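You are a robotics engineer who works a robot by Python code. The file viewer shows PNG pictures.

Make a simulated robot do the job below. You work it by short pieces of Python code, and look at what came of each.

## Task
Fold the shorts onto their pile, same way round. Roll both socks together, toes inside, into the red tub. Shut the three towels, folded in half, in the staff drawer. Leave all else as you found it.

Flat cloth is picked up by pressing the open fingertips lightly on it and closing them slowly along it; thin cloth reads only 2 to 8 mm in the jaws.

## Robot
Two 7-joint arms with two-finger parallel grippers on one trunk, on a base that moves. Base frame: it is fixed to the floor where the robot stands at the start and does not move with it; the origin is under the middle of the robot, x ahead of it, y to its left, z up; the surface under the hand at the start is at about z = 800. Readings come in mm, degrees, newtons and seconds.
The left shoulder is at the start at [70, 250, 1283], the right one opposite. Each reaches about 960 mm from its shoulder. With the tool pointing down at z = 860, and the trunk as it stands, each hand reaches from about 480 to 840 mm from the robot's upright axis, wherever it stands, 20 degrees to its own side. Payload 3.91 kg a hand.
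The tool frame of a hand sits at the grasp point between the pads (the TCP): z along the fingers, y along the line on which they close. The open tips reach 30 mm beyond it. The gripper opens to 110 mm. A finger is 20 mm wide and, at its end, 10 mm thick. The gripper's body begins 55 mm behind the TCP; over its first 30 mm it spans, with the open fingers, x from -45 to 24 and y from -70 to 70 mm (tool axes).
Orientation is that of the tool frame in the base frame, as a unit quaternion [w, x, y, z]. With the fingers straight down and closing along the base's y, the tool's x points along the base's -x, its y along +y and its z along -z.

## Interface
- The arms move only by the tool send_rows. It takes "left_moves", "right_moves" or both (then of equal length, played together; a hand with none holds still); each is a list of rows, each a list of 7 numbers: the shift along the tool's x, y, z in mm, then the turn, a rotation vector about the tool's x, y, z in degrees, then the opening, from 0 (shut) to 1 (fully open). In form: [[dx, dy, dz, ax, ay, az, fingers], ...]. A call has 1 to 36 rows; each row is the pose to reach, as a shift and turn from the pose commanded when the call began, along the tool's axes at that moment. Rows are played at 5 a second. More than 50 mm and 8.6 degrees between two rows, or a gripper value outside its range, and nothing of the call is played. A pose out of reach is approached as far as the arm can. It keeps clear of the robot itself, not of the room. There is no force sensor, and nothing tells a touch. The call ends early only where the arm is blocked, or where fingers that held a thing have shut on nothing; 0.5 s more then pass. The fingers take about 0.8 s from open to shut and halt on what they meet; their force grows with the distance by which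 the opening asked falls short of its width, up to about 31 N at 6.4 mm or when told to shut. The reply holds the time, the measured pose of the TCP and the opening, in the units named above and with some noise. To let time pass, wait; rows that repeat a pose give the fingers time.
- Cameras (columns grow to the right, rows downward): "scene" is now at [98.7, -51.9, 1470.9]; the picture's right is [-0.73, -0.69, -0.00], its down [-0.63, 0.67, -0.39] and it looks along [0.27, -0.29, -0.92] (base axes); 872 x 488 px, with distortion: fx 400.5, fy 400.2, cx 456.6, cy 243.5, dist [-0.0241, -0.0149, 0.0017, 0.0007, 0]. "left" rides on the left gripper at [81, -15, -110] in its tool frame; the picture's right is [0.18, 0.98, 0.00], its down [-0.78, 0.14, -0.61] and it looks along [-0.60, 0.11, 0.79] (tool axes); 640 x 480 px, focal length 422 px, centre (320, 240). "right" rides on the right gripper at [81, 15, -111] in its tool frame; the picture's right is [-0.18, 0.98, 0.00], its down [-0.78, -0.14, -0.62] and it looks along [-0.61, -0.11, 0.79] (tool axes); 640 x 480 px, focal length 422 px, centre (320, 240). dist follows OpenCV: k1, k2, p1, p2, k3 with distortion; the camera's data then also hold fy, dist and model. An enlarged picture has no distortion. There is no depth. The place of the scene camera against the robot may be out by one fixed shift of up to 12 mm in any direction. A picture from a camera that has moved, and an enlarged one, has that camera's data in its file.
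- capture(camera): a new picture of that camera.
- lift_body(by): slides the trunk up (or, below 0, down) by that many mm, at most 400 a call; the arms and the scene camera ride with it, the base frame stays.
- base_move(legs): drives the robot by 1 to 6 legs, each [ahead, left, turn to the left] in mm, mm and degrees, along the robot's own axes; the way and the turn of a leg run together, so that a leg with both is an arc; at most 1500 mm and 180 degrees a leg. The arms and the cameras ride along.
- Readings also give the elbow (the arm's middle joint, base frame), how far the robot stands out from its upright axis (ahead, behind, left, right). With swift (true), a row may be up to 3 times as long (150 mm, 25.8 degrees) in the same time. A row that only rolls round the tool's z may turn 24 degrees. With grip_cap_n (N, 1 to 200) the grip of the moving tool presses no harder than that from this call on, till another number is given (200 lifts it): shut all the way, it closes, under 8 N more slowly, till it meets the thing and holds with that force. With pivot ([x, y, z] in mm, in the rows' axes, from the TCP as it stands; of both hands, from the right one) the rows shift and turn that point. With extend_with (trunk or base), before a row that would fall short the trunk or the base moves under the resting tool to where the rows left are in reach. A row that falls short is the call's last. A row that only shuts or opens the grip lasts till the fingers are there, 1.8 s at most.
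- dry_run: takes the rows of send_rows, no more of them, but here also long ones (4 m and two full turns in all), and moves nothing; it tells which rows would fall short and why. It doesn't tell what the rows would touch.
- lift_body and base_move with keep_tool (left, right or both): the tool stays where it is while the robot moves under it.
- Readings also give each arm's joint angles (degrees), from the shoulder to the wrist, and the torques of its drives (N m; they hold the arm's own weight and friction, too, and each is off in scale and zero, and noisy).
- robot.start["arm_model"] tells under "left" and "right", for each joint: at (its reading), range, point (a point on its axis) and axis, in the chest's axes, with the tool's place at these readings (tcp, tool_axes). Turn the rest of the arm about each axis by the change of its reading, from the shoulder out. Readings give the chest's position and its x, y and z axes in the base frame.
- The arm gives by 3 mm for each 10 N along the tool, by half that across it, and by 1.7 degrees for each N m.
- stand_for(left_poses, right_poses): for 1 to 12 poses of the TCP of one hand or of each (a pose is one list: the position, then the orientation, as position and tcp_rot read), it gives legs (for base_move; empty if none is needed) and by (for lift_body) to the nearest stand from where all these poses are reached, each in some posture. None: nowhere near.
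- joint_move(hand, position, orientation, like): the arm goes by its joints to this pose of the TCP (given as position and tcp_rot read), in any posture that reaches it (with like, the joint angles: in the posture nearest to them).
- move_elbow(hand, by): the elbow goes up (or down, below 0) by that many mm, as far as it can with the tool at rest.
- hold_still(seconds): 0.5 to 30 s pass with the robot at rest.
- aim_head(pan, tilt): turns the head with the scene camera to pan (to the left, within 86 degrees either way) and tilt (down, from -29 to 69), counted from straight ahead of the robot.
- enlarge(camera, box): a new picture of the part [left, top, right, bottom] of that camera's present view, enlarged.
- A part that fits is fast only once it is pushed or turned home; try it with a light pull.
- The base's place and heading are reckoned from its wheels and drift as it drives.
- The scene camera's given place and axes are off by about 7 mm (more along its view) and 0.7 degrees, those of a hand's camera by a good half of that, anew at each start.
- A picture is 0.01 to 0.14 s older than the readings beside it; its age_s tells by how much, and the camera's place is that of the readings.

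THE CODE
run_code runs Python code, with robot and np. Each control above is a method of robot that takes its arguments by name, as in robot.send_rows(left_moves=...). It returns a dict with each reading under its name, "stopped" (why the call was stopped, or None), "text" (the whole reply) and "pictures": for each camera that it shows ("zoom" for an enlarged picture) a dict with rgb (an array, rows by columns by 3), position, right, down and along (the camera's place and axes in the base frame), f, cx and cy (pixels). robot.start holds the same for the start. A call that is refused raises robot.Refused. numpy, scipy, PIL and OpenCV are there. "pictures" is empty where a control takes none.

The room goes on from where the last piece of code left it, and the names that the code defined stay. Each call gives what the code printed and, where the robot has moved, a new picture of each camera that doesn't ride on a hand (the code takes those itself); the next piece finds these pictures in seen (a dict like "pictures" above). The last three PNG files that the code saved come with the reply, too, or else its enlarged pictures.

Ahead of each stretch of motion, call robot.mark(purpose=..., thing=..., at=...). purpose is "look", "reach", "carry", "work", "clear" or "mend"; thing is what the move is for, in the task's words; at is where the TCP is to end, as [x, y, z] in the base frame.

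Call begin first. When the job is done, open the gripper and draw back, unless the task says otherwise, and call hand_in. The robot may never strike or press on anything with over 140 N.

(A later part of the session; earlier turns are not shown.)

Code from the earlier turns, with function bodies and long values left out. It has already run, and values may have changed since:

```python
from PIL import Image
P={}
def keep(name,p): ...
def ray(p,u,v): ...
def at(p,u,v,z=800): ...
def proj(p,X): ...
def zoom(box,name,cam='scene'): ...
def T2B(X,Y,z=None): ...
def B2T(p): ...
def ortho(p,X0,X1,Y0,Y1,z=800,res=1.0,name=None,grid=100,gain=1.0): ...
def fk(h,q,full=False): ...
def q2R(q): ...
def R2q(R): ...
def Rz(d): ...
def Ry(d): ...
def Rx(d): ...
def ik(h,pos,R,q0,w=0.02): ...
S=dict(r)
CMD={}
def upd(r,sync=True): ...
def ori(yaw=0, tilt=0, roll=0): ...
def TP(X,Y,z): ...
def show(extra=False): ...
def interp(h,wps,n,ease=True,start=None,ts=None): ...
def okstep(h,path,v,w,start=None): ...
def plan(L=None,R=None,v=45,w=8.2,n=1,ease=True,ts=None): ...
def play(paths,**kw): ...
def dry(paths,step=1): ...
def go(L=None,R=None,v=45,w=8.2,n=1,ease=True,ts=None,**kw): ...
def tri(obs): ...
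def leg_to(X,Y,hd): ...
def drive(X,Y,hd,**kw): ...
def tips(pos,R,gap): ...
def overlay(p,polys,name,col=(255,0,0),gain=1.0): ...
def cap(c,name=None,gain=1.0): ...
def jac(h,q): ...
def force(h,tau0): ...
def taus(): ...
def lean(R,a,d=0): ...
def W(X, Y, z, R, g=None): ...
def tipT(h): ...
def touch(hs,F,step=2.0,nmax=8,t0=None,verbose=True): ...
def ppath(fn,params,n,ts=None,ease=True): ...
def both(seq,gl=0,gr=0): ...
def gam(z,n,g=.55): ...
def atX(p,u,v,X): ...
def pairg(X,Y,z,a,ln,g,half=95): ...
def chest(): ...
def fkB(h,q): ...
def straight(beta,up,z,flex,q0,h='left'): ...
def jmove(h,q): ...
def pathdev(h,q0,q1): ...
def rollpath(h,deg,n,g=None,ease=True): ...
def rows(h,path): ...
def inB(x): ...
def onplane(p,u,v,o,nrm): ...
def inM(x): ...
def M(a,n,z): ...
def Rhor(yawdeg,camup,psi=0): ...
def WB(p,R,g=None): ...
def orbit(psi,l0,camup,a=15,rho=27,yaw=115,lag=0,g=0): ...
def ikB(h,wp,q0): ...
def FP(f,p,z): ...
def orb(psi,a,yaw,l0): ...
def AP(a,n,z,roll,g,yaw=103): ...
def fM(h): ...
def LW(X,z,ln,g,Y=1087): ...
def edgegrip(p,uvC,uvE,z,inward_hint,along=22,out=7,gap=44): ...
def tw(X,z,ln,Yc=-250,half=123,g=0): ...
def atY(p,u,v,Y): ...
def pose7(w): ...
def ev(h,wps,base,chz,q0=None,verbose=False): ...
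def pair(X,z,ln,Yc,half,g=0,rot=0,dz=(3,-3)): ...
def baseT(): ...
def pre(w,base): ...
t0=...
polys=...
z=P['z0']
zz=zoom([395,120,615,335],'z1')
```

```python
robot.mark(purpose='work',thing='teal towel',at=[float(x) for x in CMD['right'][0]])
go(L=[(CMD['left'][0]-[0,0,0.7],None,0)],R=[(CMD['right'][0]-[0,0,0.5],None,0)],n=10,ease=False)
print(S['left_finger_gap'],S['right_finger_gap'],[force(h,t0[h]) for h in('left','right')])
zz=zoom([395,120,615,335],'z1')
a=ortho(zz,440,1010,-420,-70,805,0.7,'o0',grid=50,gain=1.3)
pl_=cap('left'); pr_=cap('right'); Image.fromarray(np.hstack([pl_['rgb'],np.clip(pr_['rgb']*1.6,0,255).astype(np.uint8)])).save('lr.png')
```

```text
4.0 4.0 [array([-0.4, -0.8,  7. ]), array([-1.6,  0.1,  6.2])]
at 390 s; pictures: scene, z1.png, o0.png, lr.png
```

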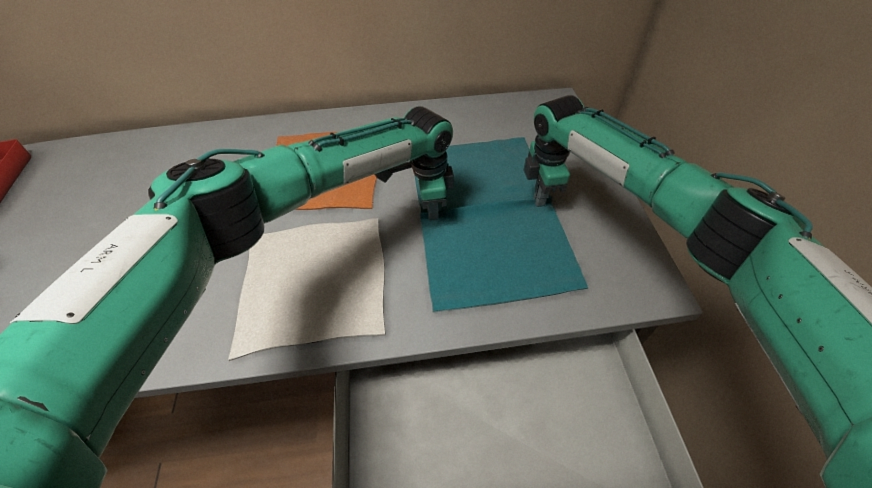

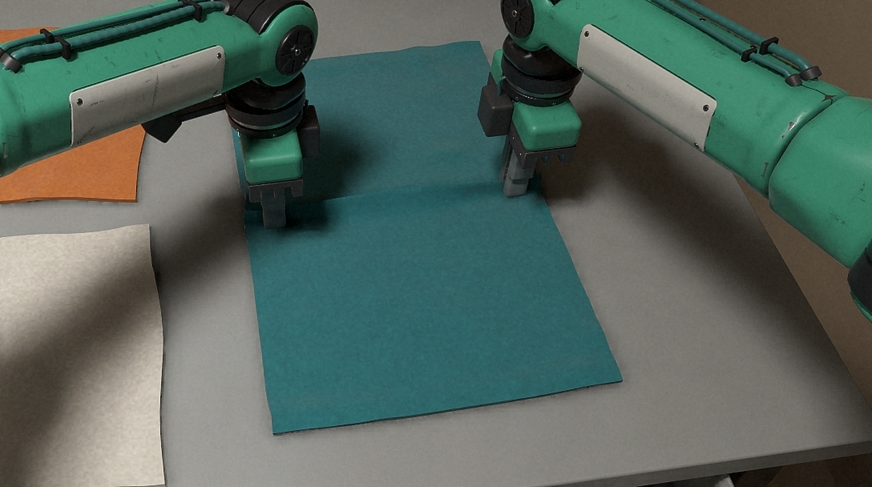

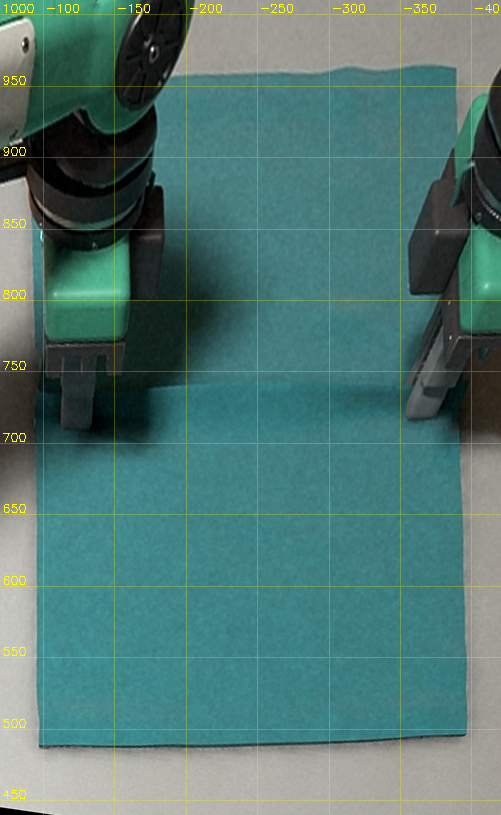

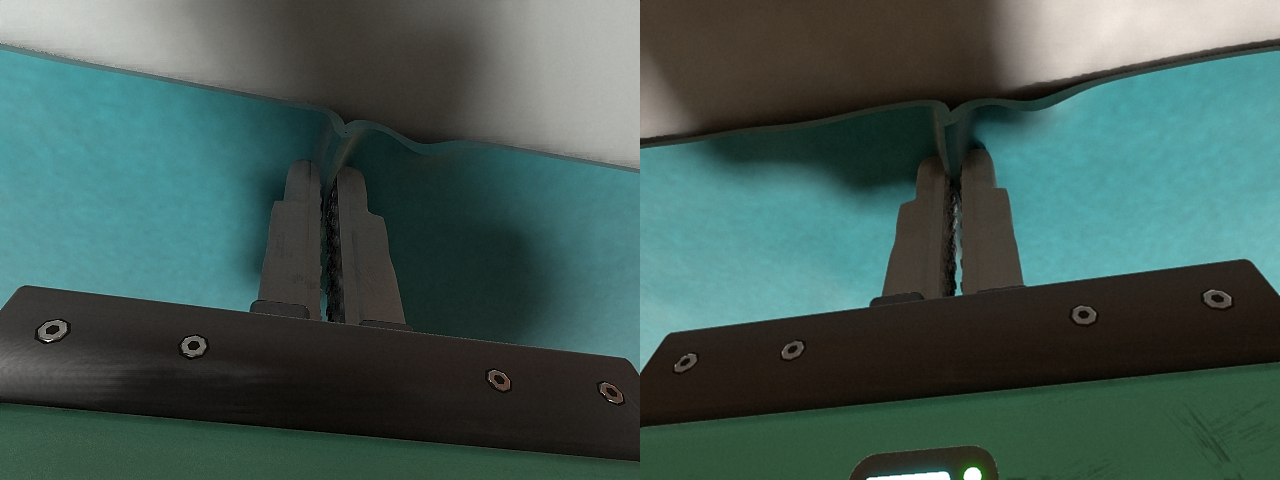

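```python
def sethold(rot0):
    global HOLD
    tl=B2T(CMD['left'][0]+30*CMD['left'][1][:,2]); tr=B2T(CMD['right'][0]+30*CMD['right'][1][:,2])
    m=(tl+tr)/2; A=Rz(-rot0)
    HOLD=(A@(tl-m),A@(tr-m)); print(m,HOLD); return m
def hold(X,Y,z,ln,rot,g=0):
    A=Rz(rot); a=A@HOLD[0]; b=A@HOLD[1]
    return (W(X+a[0],Y+a[1],z+a[2],lean(ori(-90+rot),ln,rot),g),W(X+b[0],Y+b[1],z+b[2],lean(ori(90+rot),ln,rot),g))
def hpath(params,ts=None,v=45,w=8.2,n=2,ease=True):
    while True:
        seq=ppath(hold,params,n,ts,ease); pl=both(seq)
        if all(okstep(h,pa,v,w) for h,pa in pl.items()): return pl
        n+=1
m=sethold(2)
pl=hpath([(m[0],m[1],m[2],0,2),(m[0]-8,m[1],950,3,2),(m[0]-35,m[1],1085,14,1)],v=28)
dd=dry(pl)
if 'every row' in dd['text']:
    robot.mark(purpose='work',thing='teal towel',at=[float(x) for x in pl['right'][-1][0]])
    play(pl); show()
    p=cap('scene','s0',1.3)
    pl_=cap('left'); pr_=cap('right'); Image.fromarray(np.hstack([pl_['rgb'],np.clip(pr_['rgb']*1.6,0,255).astype(np.uint8)])).save('lr.png')
```

```text
[ 715.2 -241.   802.4] (array([  4.4, 119.9,   2.9]), array([  -4.4, -119.9,   -2.9]))
14 rows: every row is in reach
left T [ 676.7 -121.2 1115.7] yaw,tilt,roll [-88.9   0.1  13.9] gap 4.0 q [92.8, 19.0, -86.5, 82.8, 78.6, -90.4, -17.4] elb [ 492.6  224.4 1272. ] tau 
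right T [ 671.8 -360.7 1109.6] yaw,tilt,roll [ 91.1   0.  -13.8] gap 4.0 q [79.0, 32.7, -65.8, 84.5, 69.7, -95.9, -52.9] elb [ 335.9 -573.7 1194.1] tau 
base T [ -8.1 -70.3] hd -8.1 chest z 1251.7 out [760.0, 290.0, 430.0, 540.0] t 393.2 stopped None
at 394 s; pictures: scene, s0.png, lr.png
```

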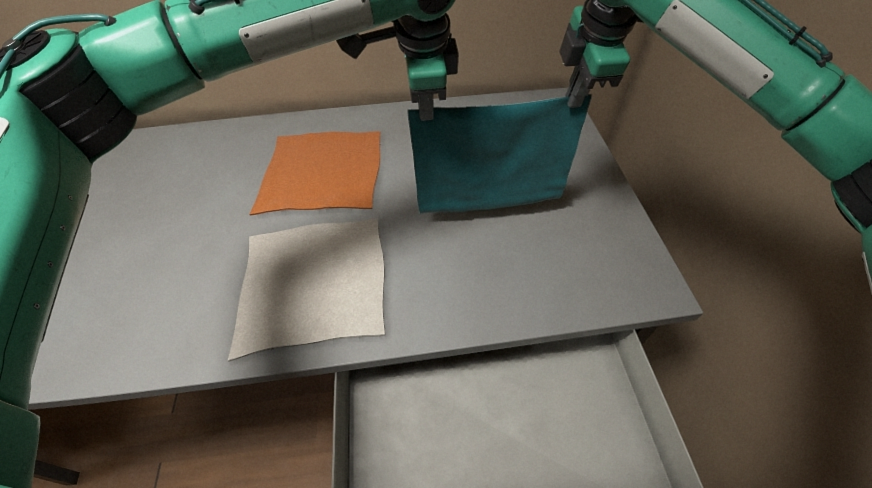

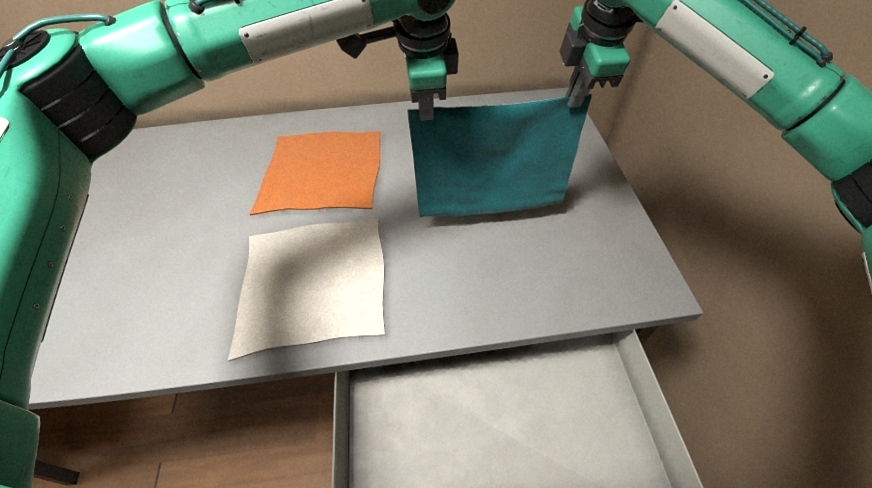

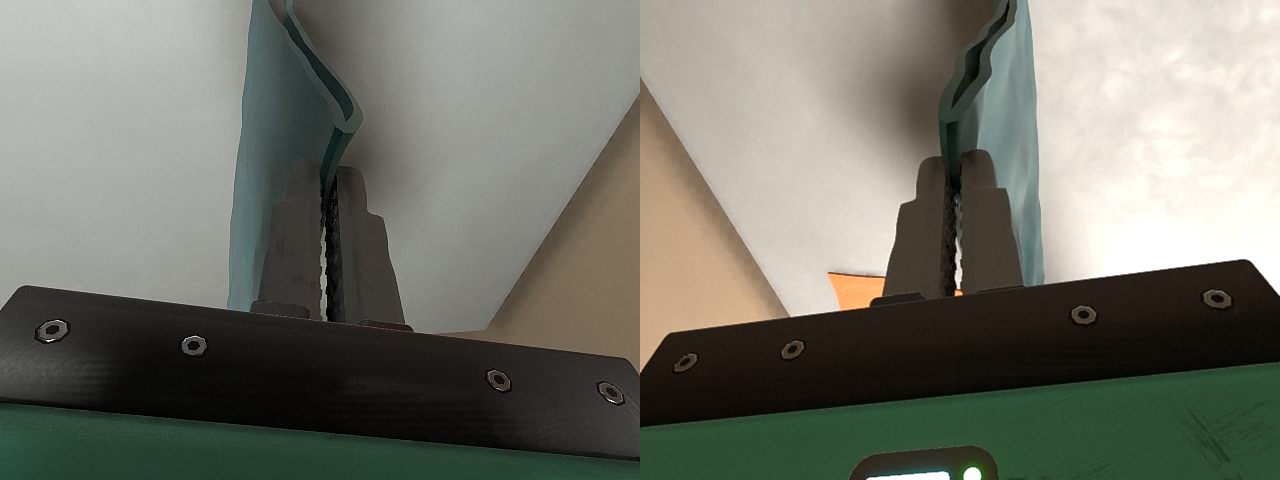

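```python
robot.mark(purpose='carry',thing='teal towel',at=[float(x) for x in TP(150,-418,720)])
drive(-200,-75,-8); show()
p=cap('scene','s0',1.3)
ortho(p,0,600,-600,200,762,1.0,'o0',grid=50,gain=1.2)
z=zoom([390,60,630,260],'z0')
```

```text
left T [ 483.5 -126.1 1114.6] yaw,tilt,roll [-88.8   0.1  13.7] gap 4.0 q [92.8, 19.0, -86.5, 82.7, 78.6, -90.3, -17.5] elb [ 298.   219.1 1271.9] tau 
right T [ 478.8 -366.6 1108.8] yaw,tilt,roll [ 91.   -0.  -13.6] gap 4.0 q [79.0, 32.7, -65.8, 84.3, 69.7, -95.9, -53.0] elb [ 142.5 -578.8 1193.9] tau 
base T [-202.9  -71.8] hd -8.3 chest z 1252.0 out [760.0, 290.0, 430.0, 540.0] t 396.0 stopped None
at 397 s; pictures: scene, s0.png, o0.png, z0.png
```

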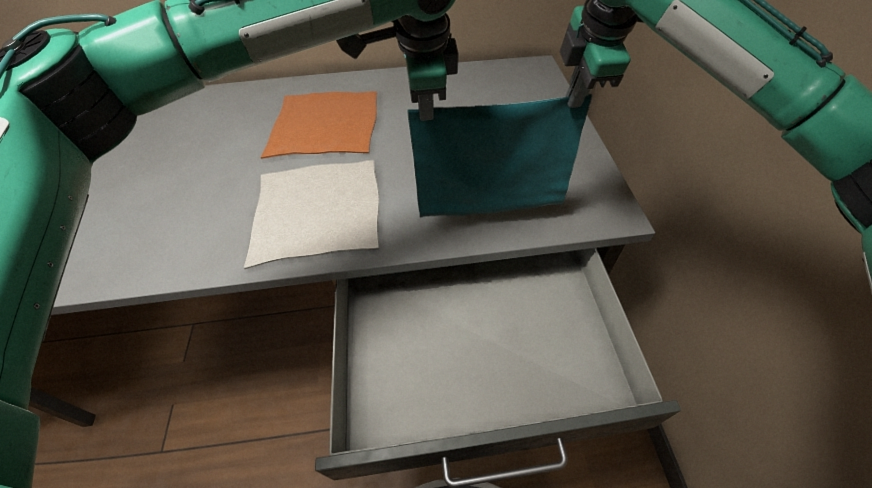

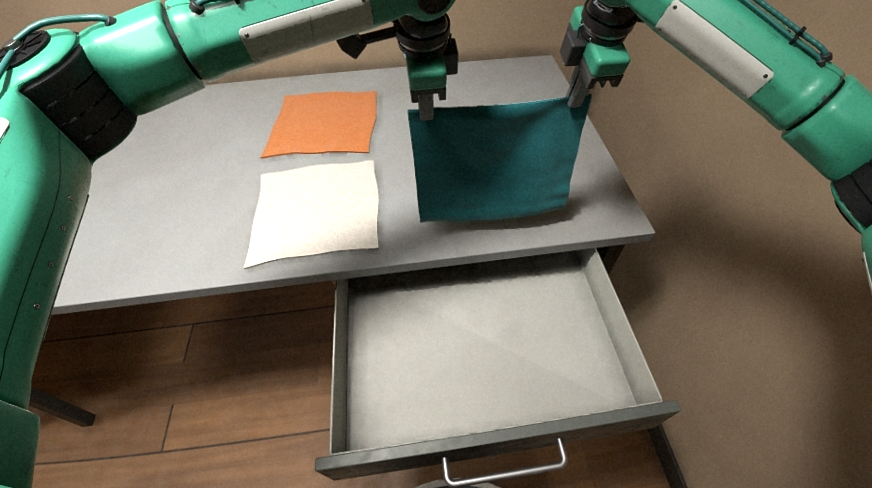

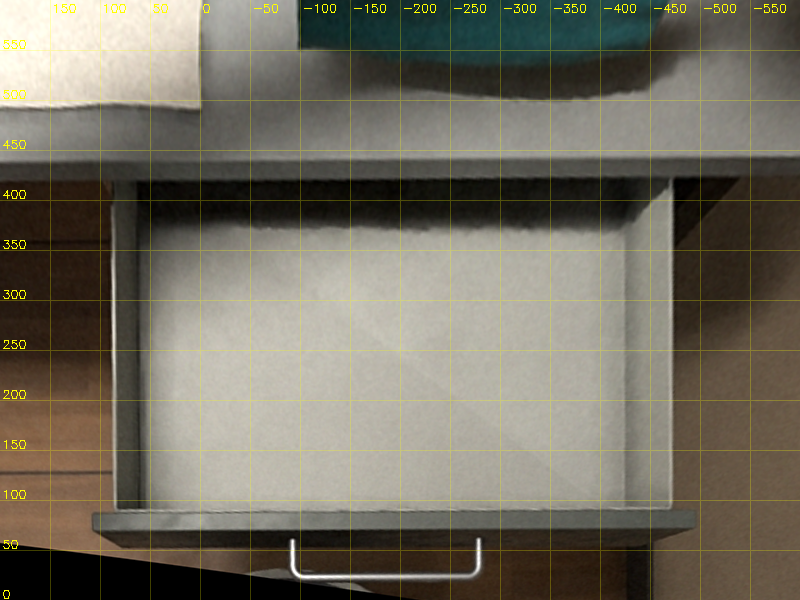

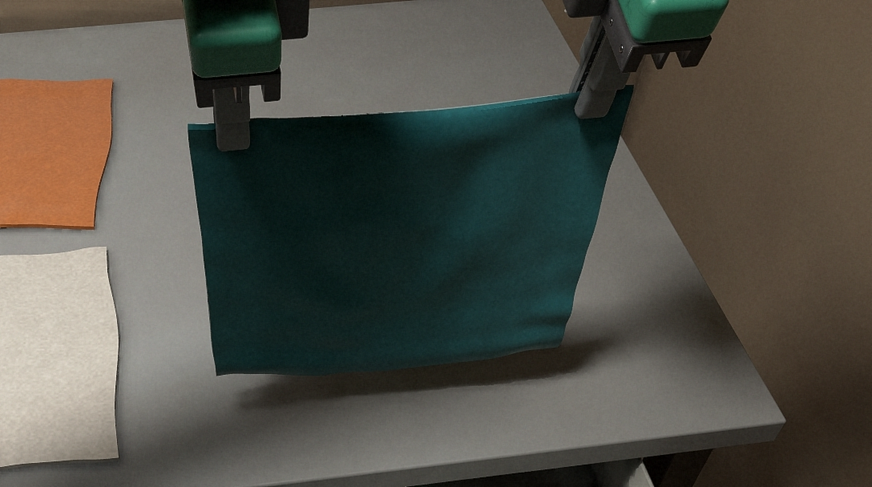

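```python
def cur():
    tl=B2T(CMD['left'][0]+30*CMD['left'][1][:,2]); tr=B2T(CMD['right'][0]+30*CMD['right'][1][:,2]); return (tl+tr)/2
m=cur(); print(m)
pl=hpath([(m[0],m[1],m[2],14,1),(392,-280,1052,12,0.5),(388,-293,985,12,0),(393,-295,916,12,0),(366,-295,891,14,0),(305,-295,830,14,0)],ts=[0.27,0.45,0.65,0.78,1],v=26)
dd=dry(pl)
for w in pl['left']: print(B2T(w[0]+30*w[1][:,2]).round(0),end=' ')
if 'every row' in dd['text']:
    robot.mark(purpose='carry',thing='teal towel',at=[float(x) for x in hold(160,-295,692,-5,0)[1][0]])
    play(pl); show()
    z=zoom([380,200,700,440],'z0'); gam(z,'z0',0.65)
    pl_=cap('left'); pr_=cap('right'); Image.fromarray(np.hstack([pl_['rgb'],np.clip(pr_['rgb']*1.6,0,255).astype(np.uint8)])).save('lr.png')
```

```text
[ 488.2 -246.2 1082.5]
21 rows: every row is in reach
[ 476. -130. 1085.] [ 459. -135. 1084.] [ 442. -140. 1081.] [ 424. -146. 1076.] [ 409. -151. 1069.] [ 398. -157. 1061.] [ 395. -162. 1050.] [ 393. -167. 1030.] [ 393. -172. 1004.] [ 393. -173.  981.] [ 394. -174.  958.] [ 396. -175.  936.] [ 397. -175.  919.] [ 389. -175.  907.] [ 375. -175.  897.] [ 362. -175.  886.] [ 350. -175.  874.] [ 338. -175.  862.] [ 328. -175.  851.] [ 318. -175.  842.] [ 309. -175.  833.] left T [ 301.4 -175.2  862.1] yaw,tilt,roll [-90.   -0.2  14.1] gap 4.0 q [72.3, 13.8, -101.2, 99.9, 55.7, -80.8, 10.6] elb [ 282.3  185.8 1129.1] tau 
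right T [ 292.8 -415.6  856.7] yaw,tilt,roll [ 90.3   0.3 -14.1] gap 4.0 q [49.2, 54.3, -71.9, 111.2, 52.3, -73.7, -41.5] elb [ -21.8 -670.  1094.1] tau 
base T [-202.8  -71.8] hd -8.3 chest z 1252.1 out [580.0, 290.0, 390.0, 650.0] t 404.3 stopped None
at 405 s; pictures: scene, z0.png, lr.png
```

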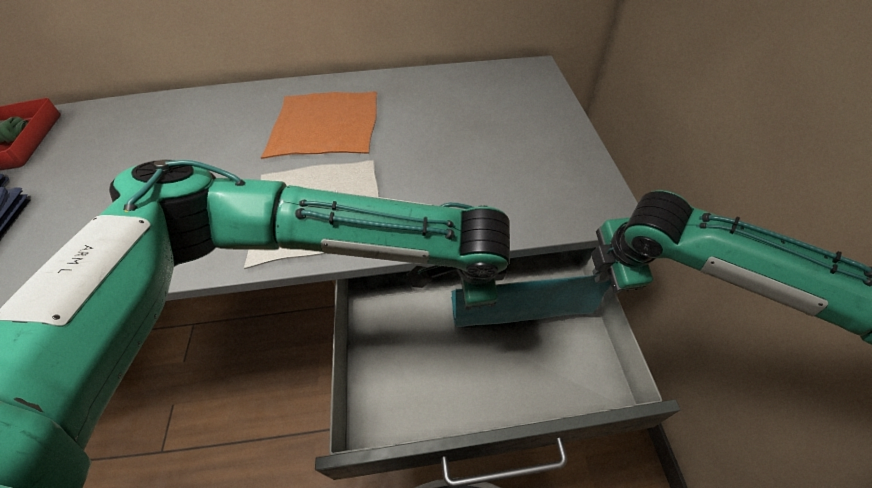

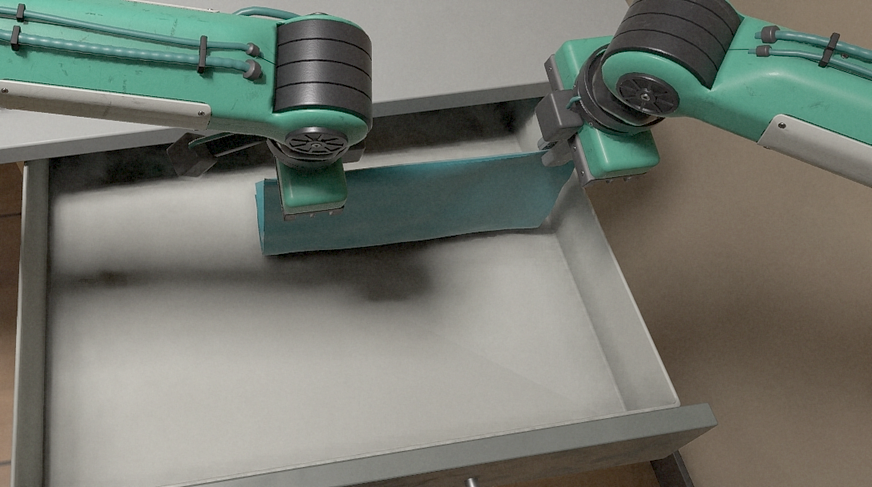

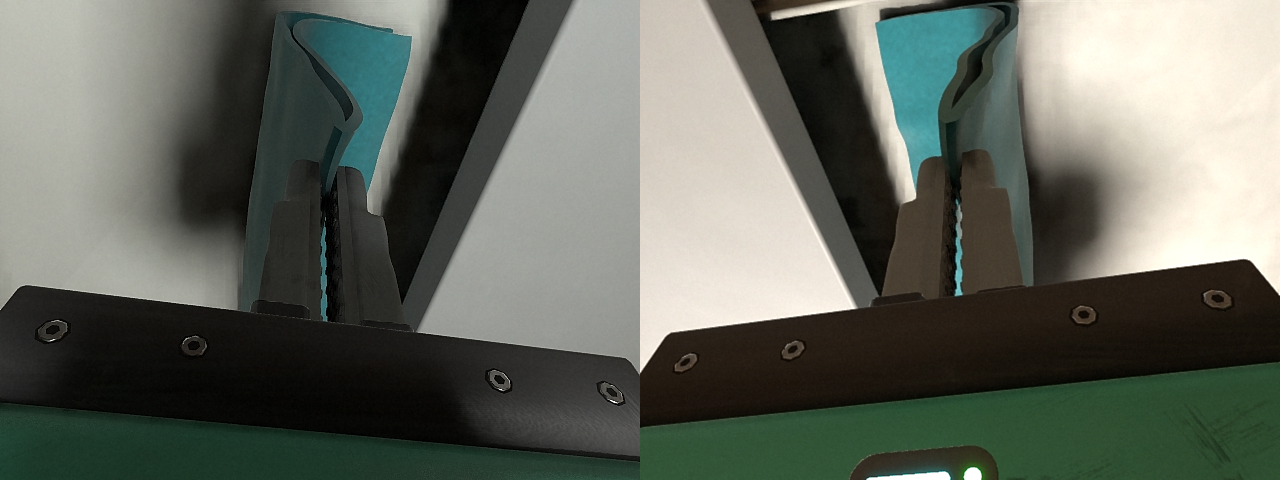

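```python
for zz in (666,674):
    print([B2T(at(P['left'],*uv,zz)) for uv in [(411,37),(392,29),(368,190),(278,13)]],[B2T(at(P['right'],*uv,zz-6)) for uv in [(237,23),(275,185),(376,5)]])
pl=hpath([(305,-295,830,14,0),(235,-295,758,10,0),(166,-295,693,-3,0)],v=24)
dd=dry(pl)
print(ev('right',[pl['right'][-1]],baseT(),1252,None,False),ev('left',[pl['left'][-1]],baseT(),1252,None,False))
```

```text
[array([ 413.2, -149.7,  666. ]), array([ 397.2, -146.6,  666. ]), array([ 414.2, -277. ,  666. ]), array([ 316.6, -147.7,  666. ])] [array([ 396.2, -440.5,  660. ]), array([ 401.4, -305.7,  660. ]), array([ 298.2, -439.2,  660. ])]
[array([ 409.1, -148.3,  674. ]), array([ 393.5, -145.2,  674. ]), array([ 410.1, -272.2,  674. ]), array([ 315.1, -146.3,  674. ])] [array([ 392.4, -442. ,  668. ]), array([ 397.4, -310.8,  668. ]), array([ 297. , -440.8,  668. ])]
11 rows: every row is in reach
[(np.float64(0.0), array([ 38.,  54., -79., 106.,  53., -70., -42.]), array([ -63., -659., 1059.]))] [(np.float64(0.0), array([  57.,   10., -106.,   93.,   58.,  -73.,   10.]), array([ 235.,  173., 1032.]))]
at 407 s; pictures: scene
```

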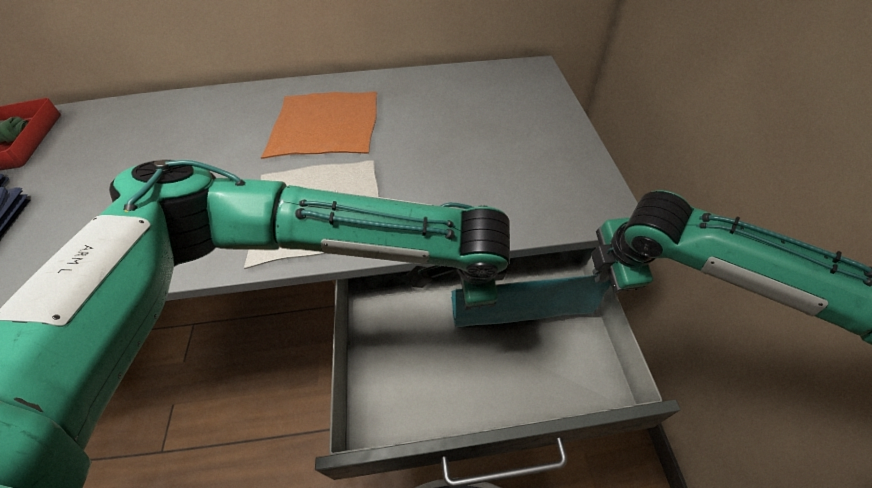

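```python
pl=hpath([(305,-295,830,14,0),(232,-295,757,9,0),(180,-295,703,2,0),(162,-295,686,-2,0)],ts=[0.47,0.83,1],v=22)
dd=dry(pl)
if 'every row' in dd['text']:
    play(pl); show()
    print([np.array(S[h+'_position'])-CMD[h][0] for h in('left','right')])
    z=zoom([380,240,700,460],'z0'); gam(z,'z0',0.65)
    pl_=cap('left'); pr_=cap('right'); Image.fromarray(np.hstack([pl_['rgb'],np.clip(pr_['rgb']*1.6,0,255).astype(np.uint8)])).save('lr.png')
```

```text
13 rows: every row is in reach
left T [ 167.7 -175.6  718.9] yaw,tilt,roll [-90.   -0.1  -1.8] gap 4.0 q [56.7, 10.6, -106.9, 95.0, 55.3, -72.6, 12.6] elb [ 234.5  171.  1030. ] tau 
right T [ 158.8 -414.9  713. ] yaw,tilt,roll [90.3 -0.1  2. ] gap 4.0 q [37.2, 54.7, -80.9, 107.8, 50.5, -69.0, -39.9] elb [ -62.2 -665.  1057. ] tau 
base T [-202.8  -71.8] hd -8.3 chest z 1251.8 out [480.0, 290.0, 370.0, 640.0] t 410.0 stopped None
[array([ 0.1, -0.6,  0. ]), array([ 0.2, -0. , -0.1])]
at 410 s; pictures: scene, z0.png, lr.png
```

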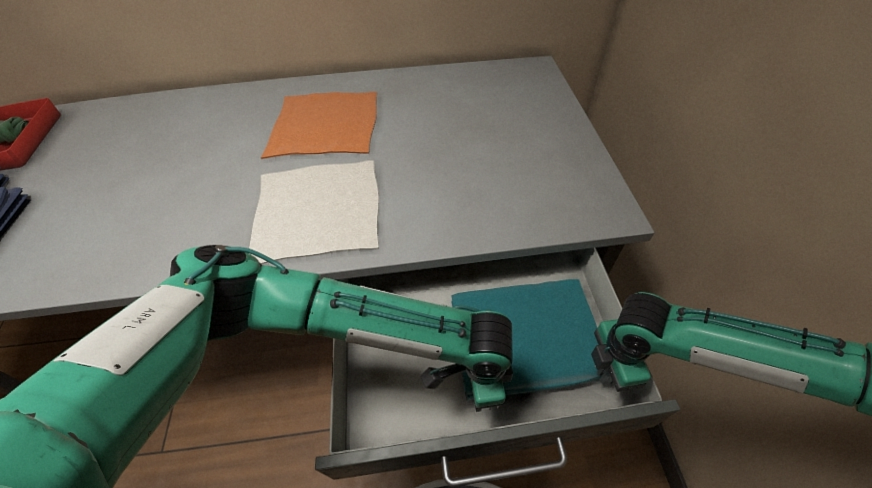

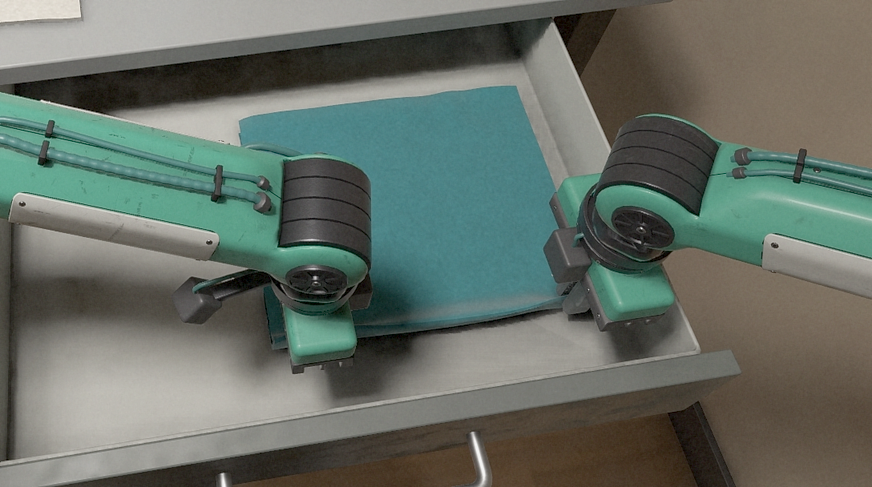

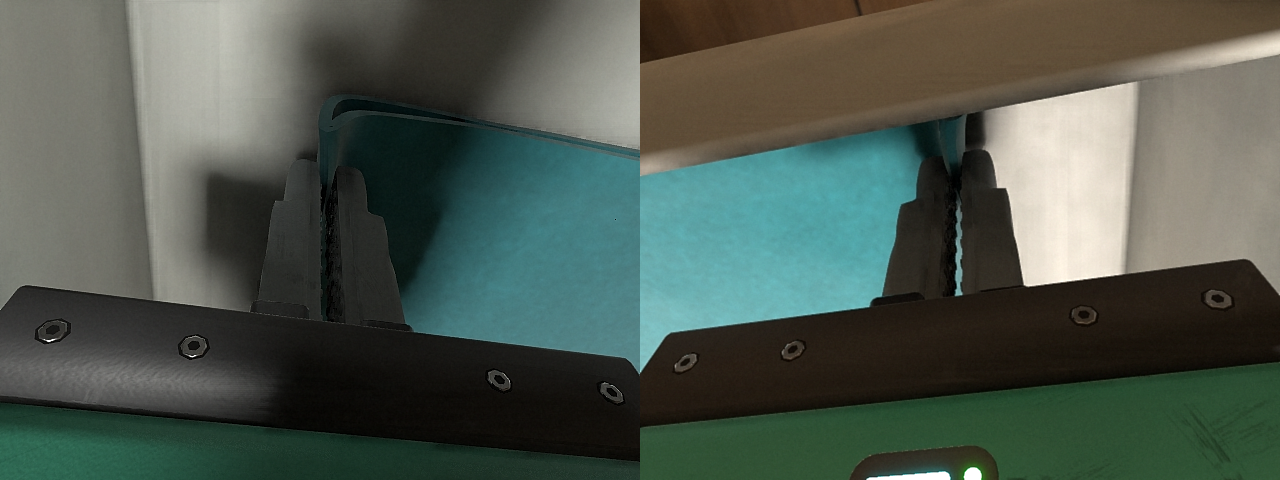

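```python
qL=[72,10,-90,55,75,-76,-35]; qR=[65,17,-72,50,66,-81,-70]
for base in [(-165,90,0),(-150,100,0),(-165,80,3),(-150,110,-3)]:
    seq=[pair(590,802,0,130,105),pair(575,930,0,130,105),pair(560,975,10,120,105),pair(270,830,12,-62,105),pair(150,690,-2,-62,105)]
    print(base)
    ev('left',[s[0] for s in seq],base,1252,qL,True); ev('right',[s[1] for s in seq],base,1252,qR,True)
```

```text
(-165, 90, 0)
left (np.float64(0.0), array([ 71.,  12., -88.,  43.,  79., -75., -58.]), array([ 277.,  406., 1124.]))
left (np.float64(0.0), array([ 80.,  19., -86.,  60.,  81., -86., -50.]), array([ 280.,  457., 1185.]))
left (np.float64(0.0), array([ 82.,  25., -86.,  76.,  75., -83., -39.]), array([ 269.,  496., 1203.]))
left (np.float64(0.0), array([ 63.,  13., -95., 108.,  49., -90.,   7.]), array([ 252.,  412., 1069.]))
left (np.float64(0.0), array([  48.,   12., -103.,  101.,   47.,  -81.,    8.]), array([195., 404., 985.]))
right (np.float64(0.0), array([ 66.,   1., -73.,  34.,  64., -79., -59.]), array([ 272., -147., 1098.]))
right (np.float64(0.0), array([ 72.,   9., -71.,  54.,  67., -92., -49.]), array([ 284., -204., 1140.]))
right (np.float64(0.0), array([ 72.,  17., -70.,  72.,  62., -92., -40.]), array([ 274., -257., 1143.]))
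right (np.float64(0.0), array([ 47.,  60., -79., 126.,  46., -77., -21.]), array([  64., -494., 1109.]))
right (np.float64(0.0), array([ 34.,  57., -87., 118.,  42., -69., -20.]), array([  35., -482., 1059.]))
(-150, 100, 0)
left (np.float64(0.0), array([ 71.,  14., -89.,  48.,  78., -75., -54.]), array([ 289.,  428., 1124.]))
left (np.float64(0.0), array([ 80.,  20., -87.,  64.,  81., -86., -47.]), array([ 293.,  474., 1184.]))
left (np.float64(0.0), array([ 82.,  26., -86.,  79.,  75., -83., -37.]), array([ 283.,  508., 1203.]))
left (np.float64(0.0), array([ 62.,  11., -96., 109.,  49., -91.,  10.]), array([ 268.,  410., 1067.]))
left (np.float64(0.0), array([  48.,   10., -104.,  102.,   47.,  -81.,   10.]), array([209., 403., 982.]))
right (np.float64(0.0), array([ 65.,   6., -73.,  42.,  63., -81., -55.]), array([ 282., -169., 1089.]))
right (np.float64(0.0), array([ 71.,  12., -70.,  60.,  67., -93., -47.]), array([ 293., -215., 1133.]))
right (np.float64(0.0), array([ 71.,  20., -70.,  77.,  62., -93., -38.]), array([ 283., -264., 1138.]))
right (np.float64(0.0), array([ 46.,  63., -79., 128.,  45., -76., -21.]), array([  65., -493., 1116.]))
right (np.float64(0.0), array([ 33.,  59., -88., 120.,  40., -68., -19.]), array([  39., -480., 1066.]))
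(-165, 80, 3)
left (np.float64(0.0), array([ 71.,   7., -88.,  37.,  79., -75., -62.]), array([ 266.,  384., 1124.]))
left (np.float64(0.0), array([ 80.,  15., -86.,  55.,  81., -86., -53.]), array([ 269.,  442., 1185.]))
left (np.float64(0.0), array([ 82.,  22., -86.,  72.,  75., -83., -42.]), array([ 258.,  485., 1202.]))
left (np.float64(0.0), array([ 63.,  11., -95., 107.,  49., -89.,   5.]), array([ 237.,  413., 1069.]))
left (np.float64(0.0), array([  48.,   11., -103.,  101.,   47.,  -81.,    5.]), array([180., 406., 985.]))
right (np.float64(0.0), array([ 65.,   6., -73.,  39.,  64., -80., -55.]), array([ 282., -168., 1092.]))
right (np.float64(0.0), array([ 72.,  13., -70.,  58.,  67., -93., -46.]), array([ 294., -217., 1136.]))
right (np.float64(0.0), array([ 72.,  20., -69.,  75.,  62., -92., -38.]), array([ 286., -267., 1141.]))
right (np.float64(0.0), array([ 46.,  62., -79., 128.,  45., -76., -18.]), array([  81., -501., 1116.]))
right (np.float64(0.0), array([ 33.,  58., -87., 120.,  40., -68., -16.]), array([  56., -487., 1063.]))
(-150, 110, -3)
left (np.float64(0.0), array([ 71.,  18., -89.,  53.,  78., -75., -51.]), array([ 301.,  444., 1124.]))
left (np.float64(0.0), array([ 79.,  24., -87.,  67.,  81., -86., -44.]), array([ 304.,  486., 1185.]))
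left (np.float64(0.0), array([ 82.,  29., -86.,  82.,  75., -83., -34.]), array([ 295.,  518., 1203.]))
left (np.float64(0.0), array([ 62.,  13., -96., 110.,  49., -91.,  12.]), array([ 283.,  408., 1068.]))
left (np.float64(0.0), array([  48.,   11., -103.,  102.,   46.,  -81.,   12.]), array([224., 401., 982.]))
right (np.float64(0.0), array([ 66.,   1., -74.,  37.,  63., -80., -58.]), array([ 272., -149., 1094.]))
right (np.float64(0.0), array([ 72.,   9., -71.,  56.,  66., -93., -49.]), array([ 283., -202., 1137.]))
right (np.float64(0.0), array([ 72.,  16., -70.,  74.,  62., -92., -41.]), array([ 272., -254., 1141.]))
right (np.float64(0.0), array([ 47.,  60., -79., 126.,  46., -76., -24.]), array([  48., -486., 1110.]))
right (np.float64(0.0), array([ 34.,  57., -87., 118.,  42., -68., -23.]), array([  18., -473., 1062.]))
at 410 s; pictures: none, as the robot has not moved
```

```python
BW=(-150,100,0)
g1=32/110.2; g=50/110.2
robot.mark(purpose='clear',thing='teal towel',at=[float(x) for x in hold(160,-295,800,0,0)[1][0]])
a=hold(153,-295,692,-3,0,g1)
go(L=[a[0]],R=[a[1]],n=4,ease=False)
hl,hr=pair(583,925,0,128,105,g,rot=1)
hl0,hr0=pre(hl,BW),pre(hr,BW)
b=hold(153,-295,740,-2,0,g1); c=hold(230,-265,850,0,-2,g)
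pl=plan(L=[b[0],c[0],hl0],R=[b[1],c[1],hr0],ts=[0.17,0.45,1],v=42)
dd=dry(pl)
for w in pl['left']: print(B2T(w[0]+30*w[1][:,2]).round(0),end=' ')
if 'every row' in dd['text']:
    robot.mark(purpose='reach',thing='white towel',at=[float(x) for x in hr[0]])
    play(pl); show()
    z=zoom([380,240,700,460],'z0'); gam(z,'z0',0.65)
```

```text
17 rows: every row is in reach
[ 157. -175.  703.] [ 157. -175.  715.] [ 157. -175.  729.] [ 158. -175.  747.] [ 167. -171.  773.] [ 187. -164.  804.] [ 214. -154.  834.] [ 243. -144.  856.] [ 273. -133.  871.] [ 307. -122.  886.] [ 343. -110.  899.] [381. -97. 909.] [418. -85. 917.] [454. -74. 923.] [487. -63. 926.] [516. -54. 928.] [540. -46. 928.] left T [540.2 -45.1 958.4] yaw,tilt,roll [-97.    0.2   0.1] gap 50.4 q [81.3, 21.0, -90.0, 64.7, 83.8, -83.3, -45.0] elb [ 292.3  234.1 1195. ] tau 
right T [ 513.4 -254.2  952.7] yaw,tilt,roll [82.8 -0.1 -0.2] gap 49.7 q [71.4, 12.5, -70.6, 59.7, 66.4, -93.1, -47.5] elb [ 195.1 -452.4 1133. ] tau 
base T [-202.8  -71.8] hd -8.3 chest z 1251.7 out [790.0, 290.0, 450.0, 400.0] t 416.1 stopped None
at 416 s; pictures: scene, z0.png
```

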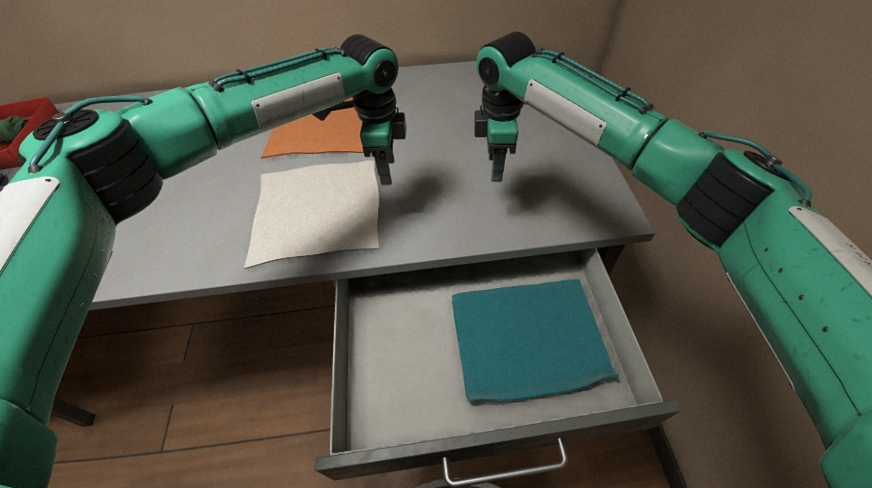

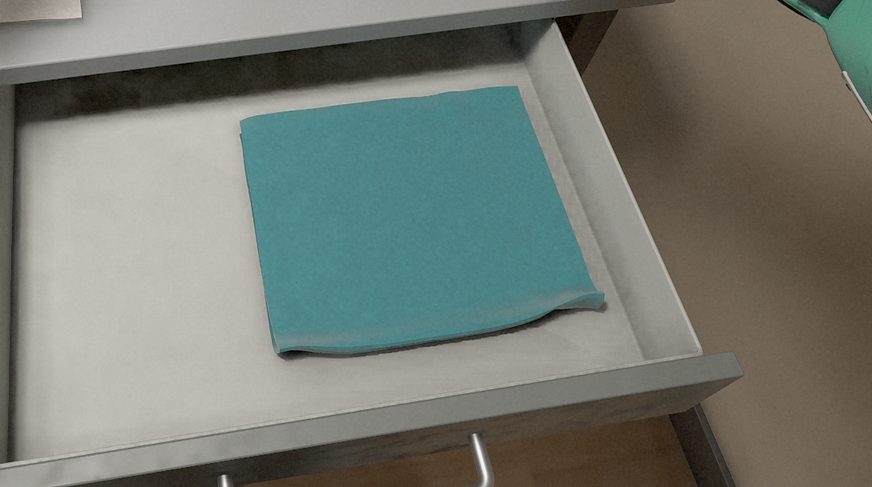

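```python
drive(*BW); show()
p=cap('scene','s0'); ortho(p,350,1150,-150,400,803,1.0,'o0',grid=50)
pl_=cap('left','l0'); pr_=cap('right','r0')
a=ortho(pl_,400,800,-50,320,804,0.8,grid=50); b=ortho(pr_,400,800,-50,320,798,0.8,grid=50)
Image.fromarray(np.hstack([a,b])).save('o1.png')
Image.fromarray(ortho(p,350,1150,-150,400,803,1.0,grid=50)).save('o0.png')
z=zoom([470,260,780,470],'z0'); gam(z,'z0',0.65)
```

```text
left T [579.2 233.2 958. ] yaw,tilt,roll [-89.2   0.1   0.1] gap 50.4 q [81.3, 21.0, -90.0, 64.7, 83.8, -83.4, -45.4] elb [ 293.8  473.5 1195.1] tau 
right T [583.3  22.4 952.7] yaw,tilt,roll [91.1 -0.1 -0.2] gap 49.7 q [71.4, 12.5, -70.6, 59.7, 66.3, -93.1, -47.5] elb [ 297.3 -219.3 1133. ] tau 
base T [-150.6   95.9] hd 0.3 chest z 1251.6 out [790.0, 290.0, 450.0, 400.0] t 418.2 stopped None
at 418 s; pictures: scene, o1.png, o0.png, z0.png
```

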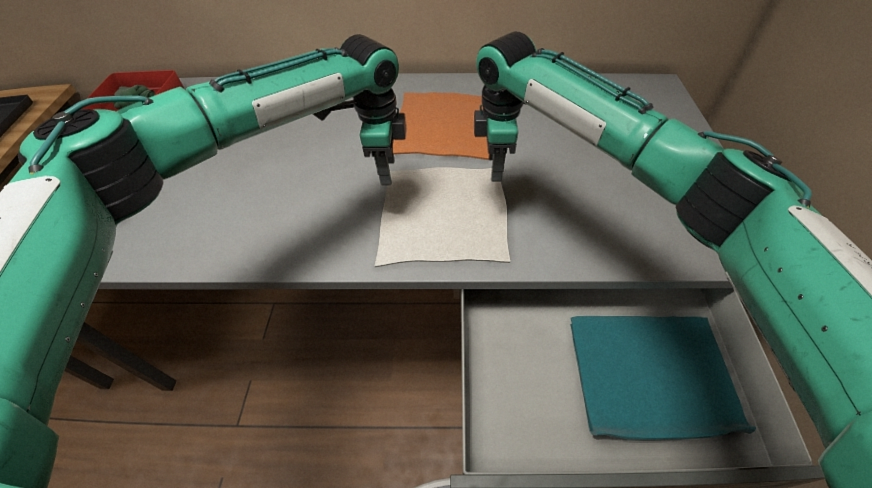

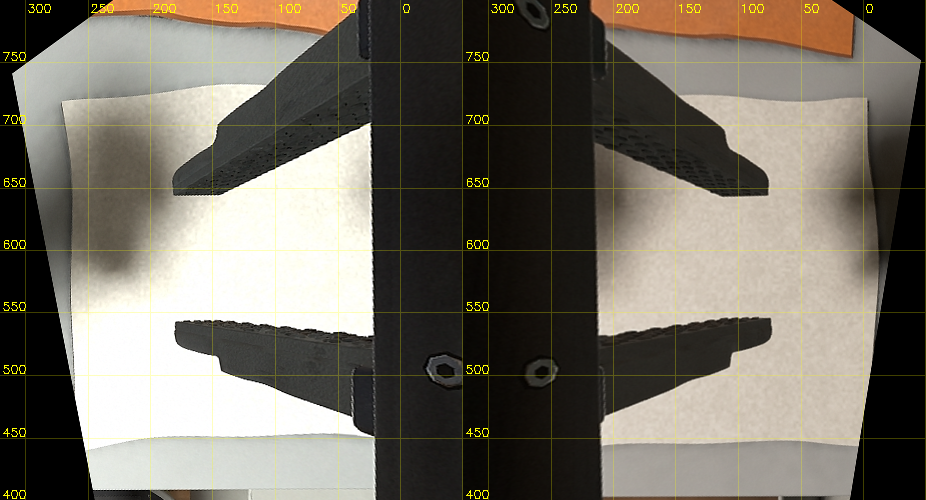

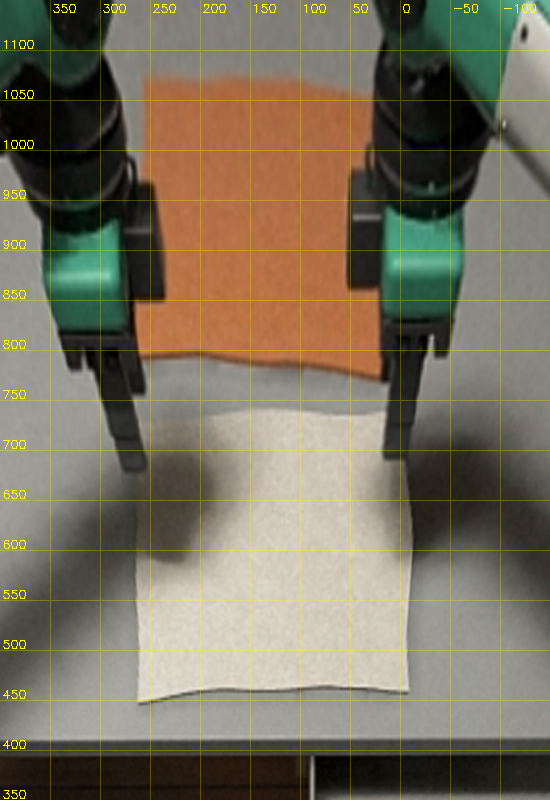

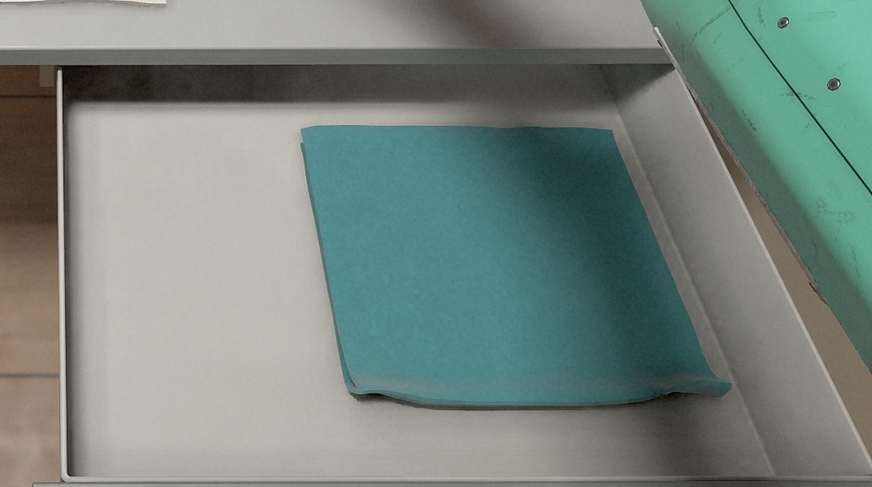

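```python
tl=W(589,233,813,ori(-89),g); tr=W(589,20,807,ori(91),g)
pl=plan(L=[tl],R=[tr],v=35); dd=dry(pl)
if 'every row' in dd['text']:
    robot.mark(purpose='reach',thing='white towel',at=[float(x) for x in tr[0]-[0,0,7]])
    play(pl); t0=taus()
    go(L=[(tl[0]-[0,0,5],None,None)],R=[(tr[0]-[0,0,5],None,None)])
    for h in('left','right'): print(h,tipT(h),force(h,t0[h]))
    touch(['left','right'],{'left':4,'right':4},step=2.0,nmax=5,t0=t0)
    for h in('left','right'): print(h,tipT(h),force(h,t0[h]))
    zz=zoom([340,140,560,285],'z1')
    a=ortho(zz,420,800,-50,310,805,0.6,'o0',grid=50)
```

```text
4 rows: every row is in reach
left [588.8 233.6 808.5] [0.2 0.6 1.6]
right [589.3  20.4 802.2] [ 0.1 -0.1  1.5]
left 836.0 837.2 [-1.5  0.2  4.9]
right 830.0 831.7 [ 1.  -0.1  3.4]
right 828.0 831.2 [-1.  -0.8  6. ]
left [589.1 233.5 807.3] [-0.4 -0.1  4.9]
right [589.1  20.4 801.2] [-1.  -0.8  6. ]
at 421 s; pictures: scene, z1.png, o0.png
```

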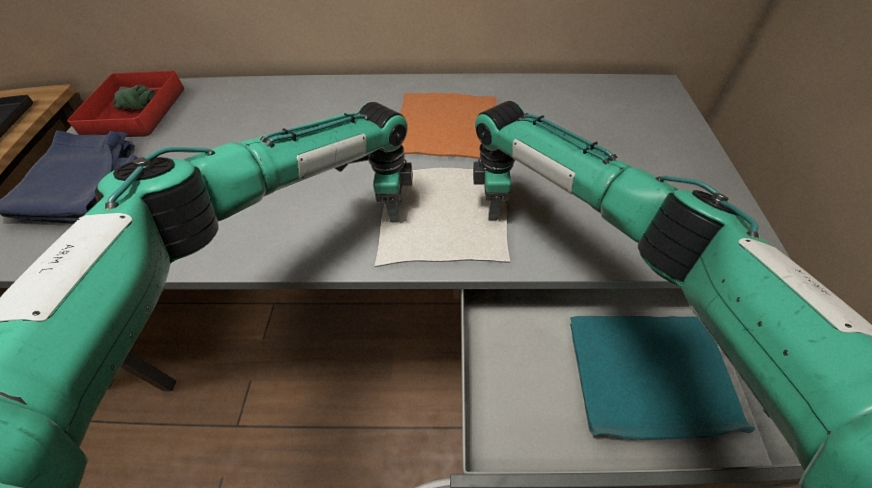

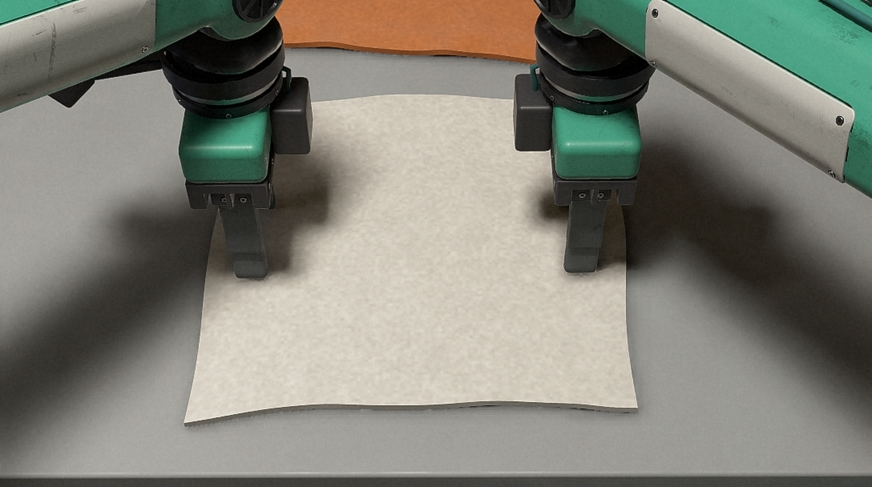

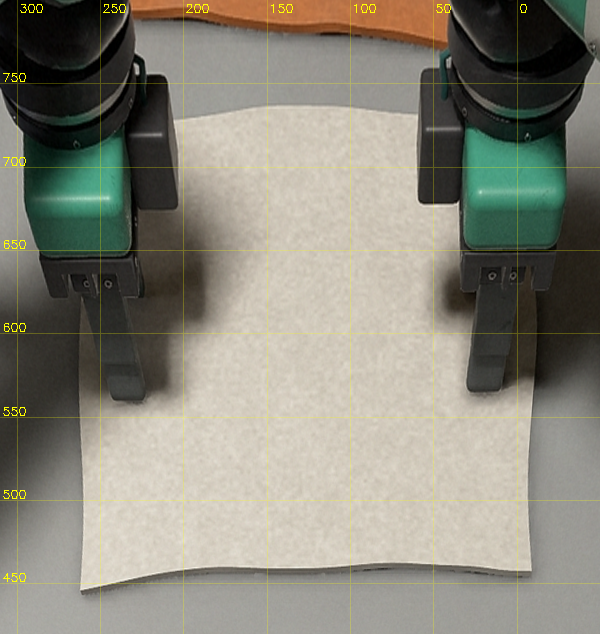

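```python
robot.mark(purpose='work',thing='white towel',at=[float(x) for x in CMD['right'][0]])
go(L=[(CMD['left'][0]-[0,0,0.7],None,0)],R=[(CMD['right'][0]-[0,0,0.0],None,0)],n=10,ease=False)
print(S['left_finger_gap'],S['right_finger_gap'],[force(h,t0[h]) for h in('left','right')])
zz=zoom([340,140,560,285],'z1')
a=ortho(zz,420,800,-50,310,805,0.6,'o0',grid=50)
pl_=cap('left'); pr_=cap('right'); Image.fromarray(np.hstack([pl_['rgb'],np.clip(pr_['rgb']*1.2,0,255).astype(np.uint8)])).save('lr.png')
```

```text
4.3 4.3 [array([ 0.4, -0.4,  4.3]), array([1.6, 0.8, 6.2])]
at 425 s; pictures: scene, z1.png, o0.png, lr.png
```

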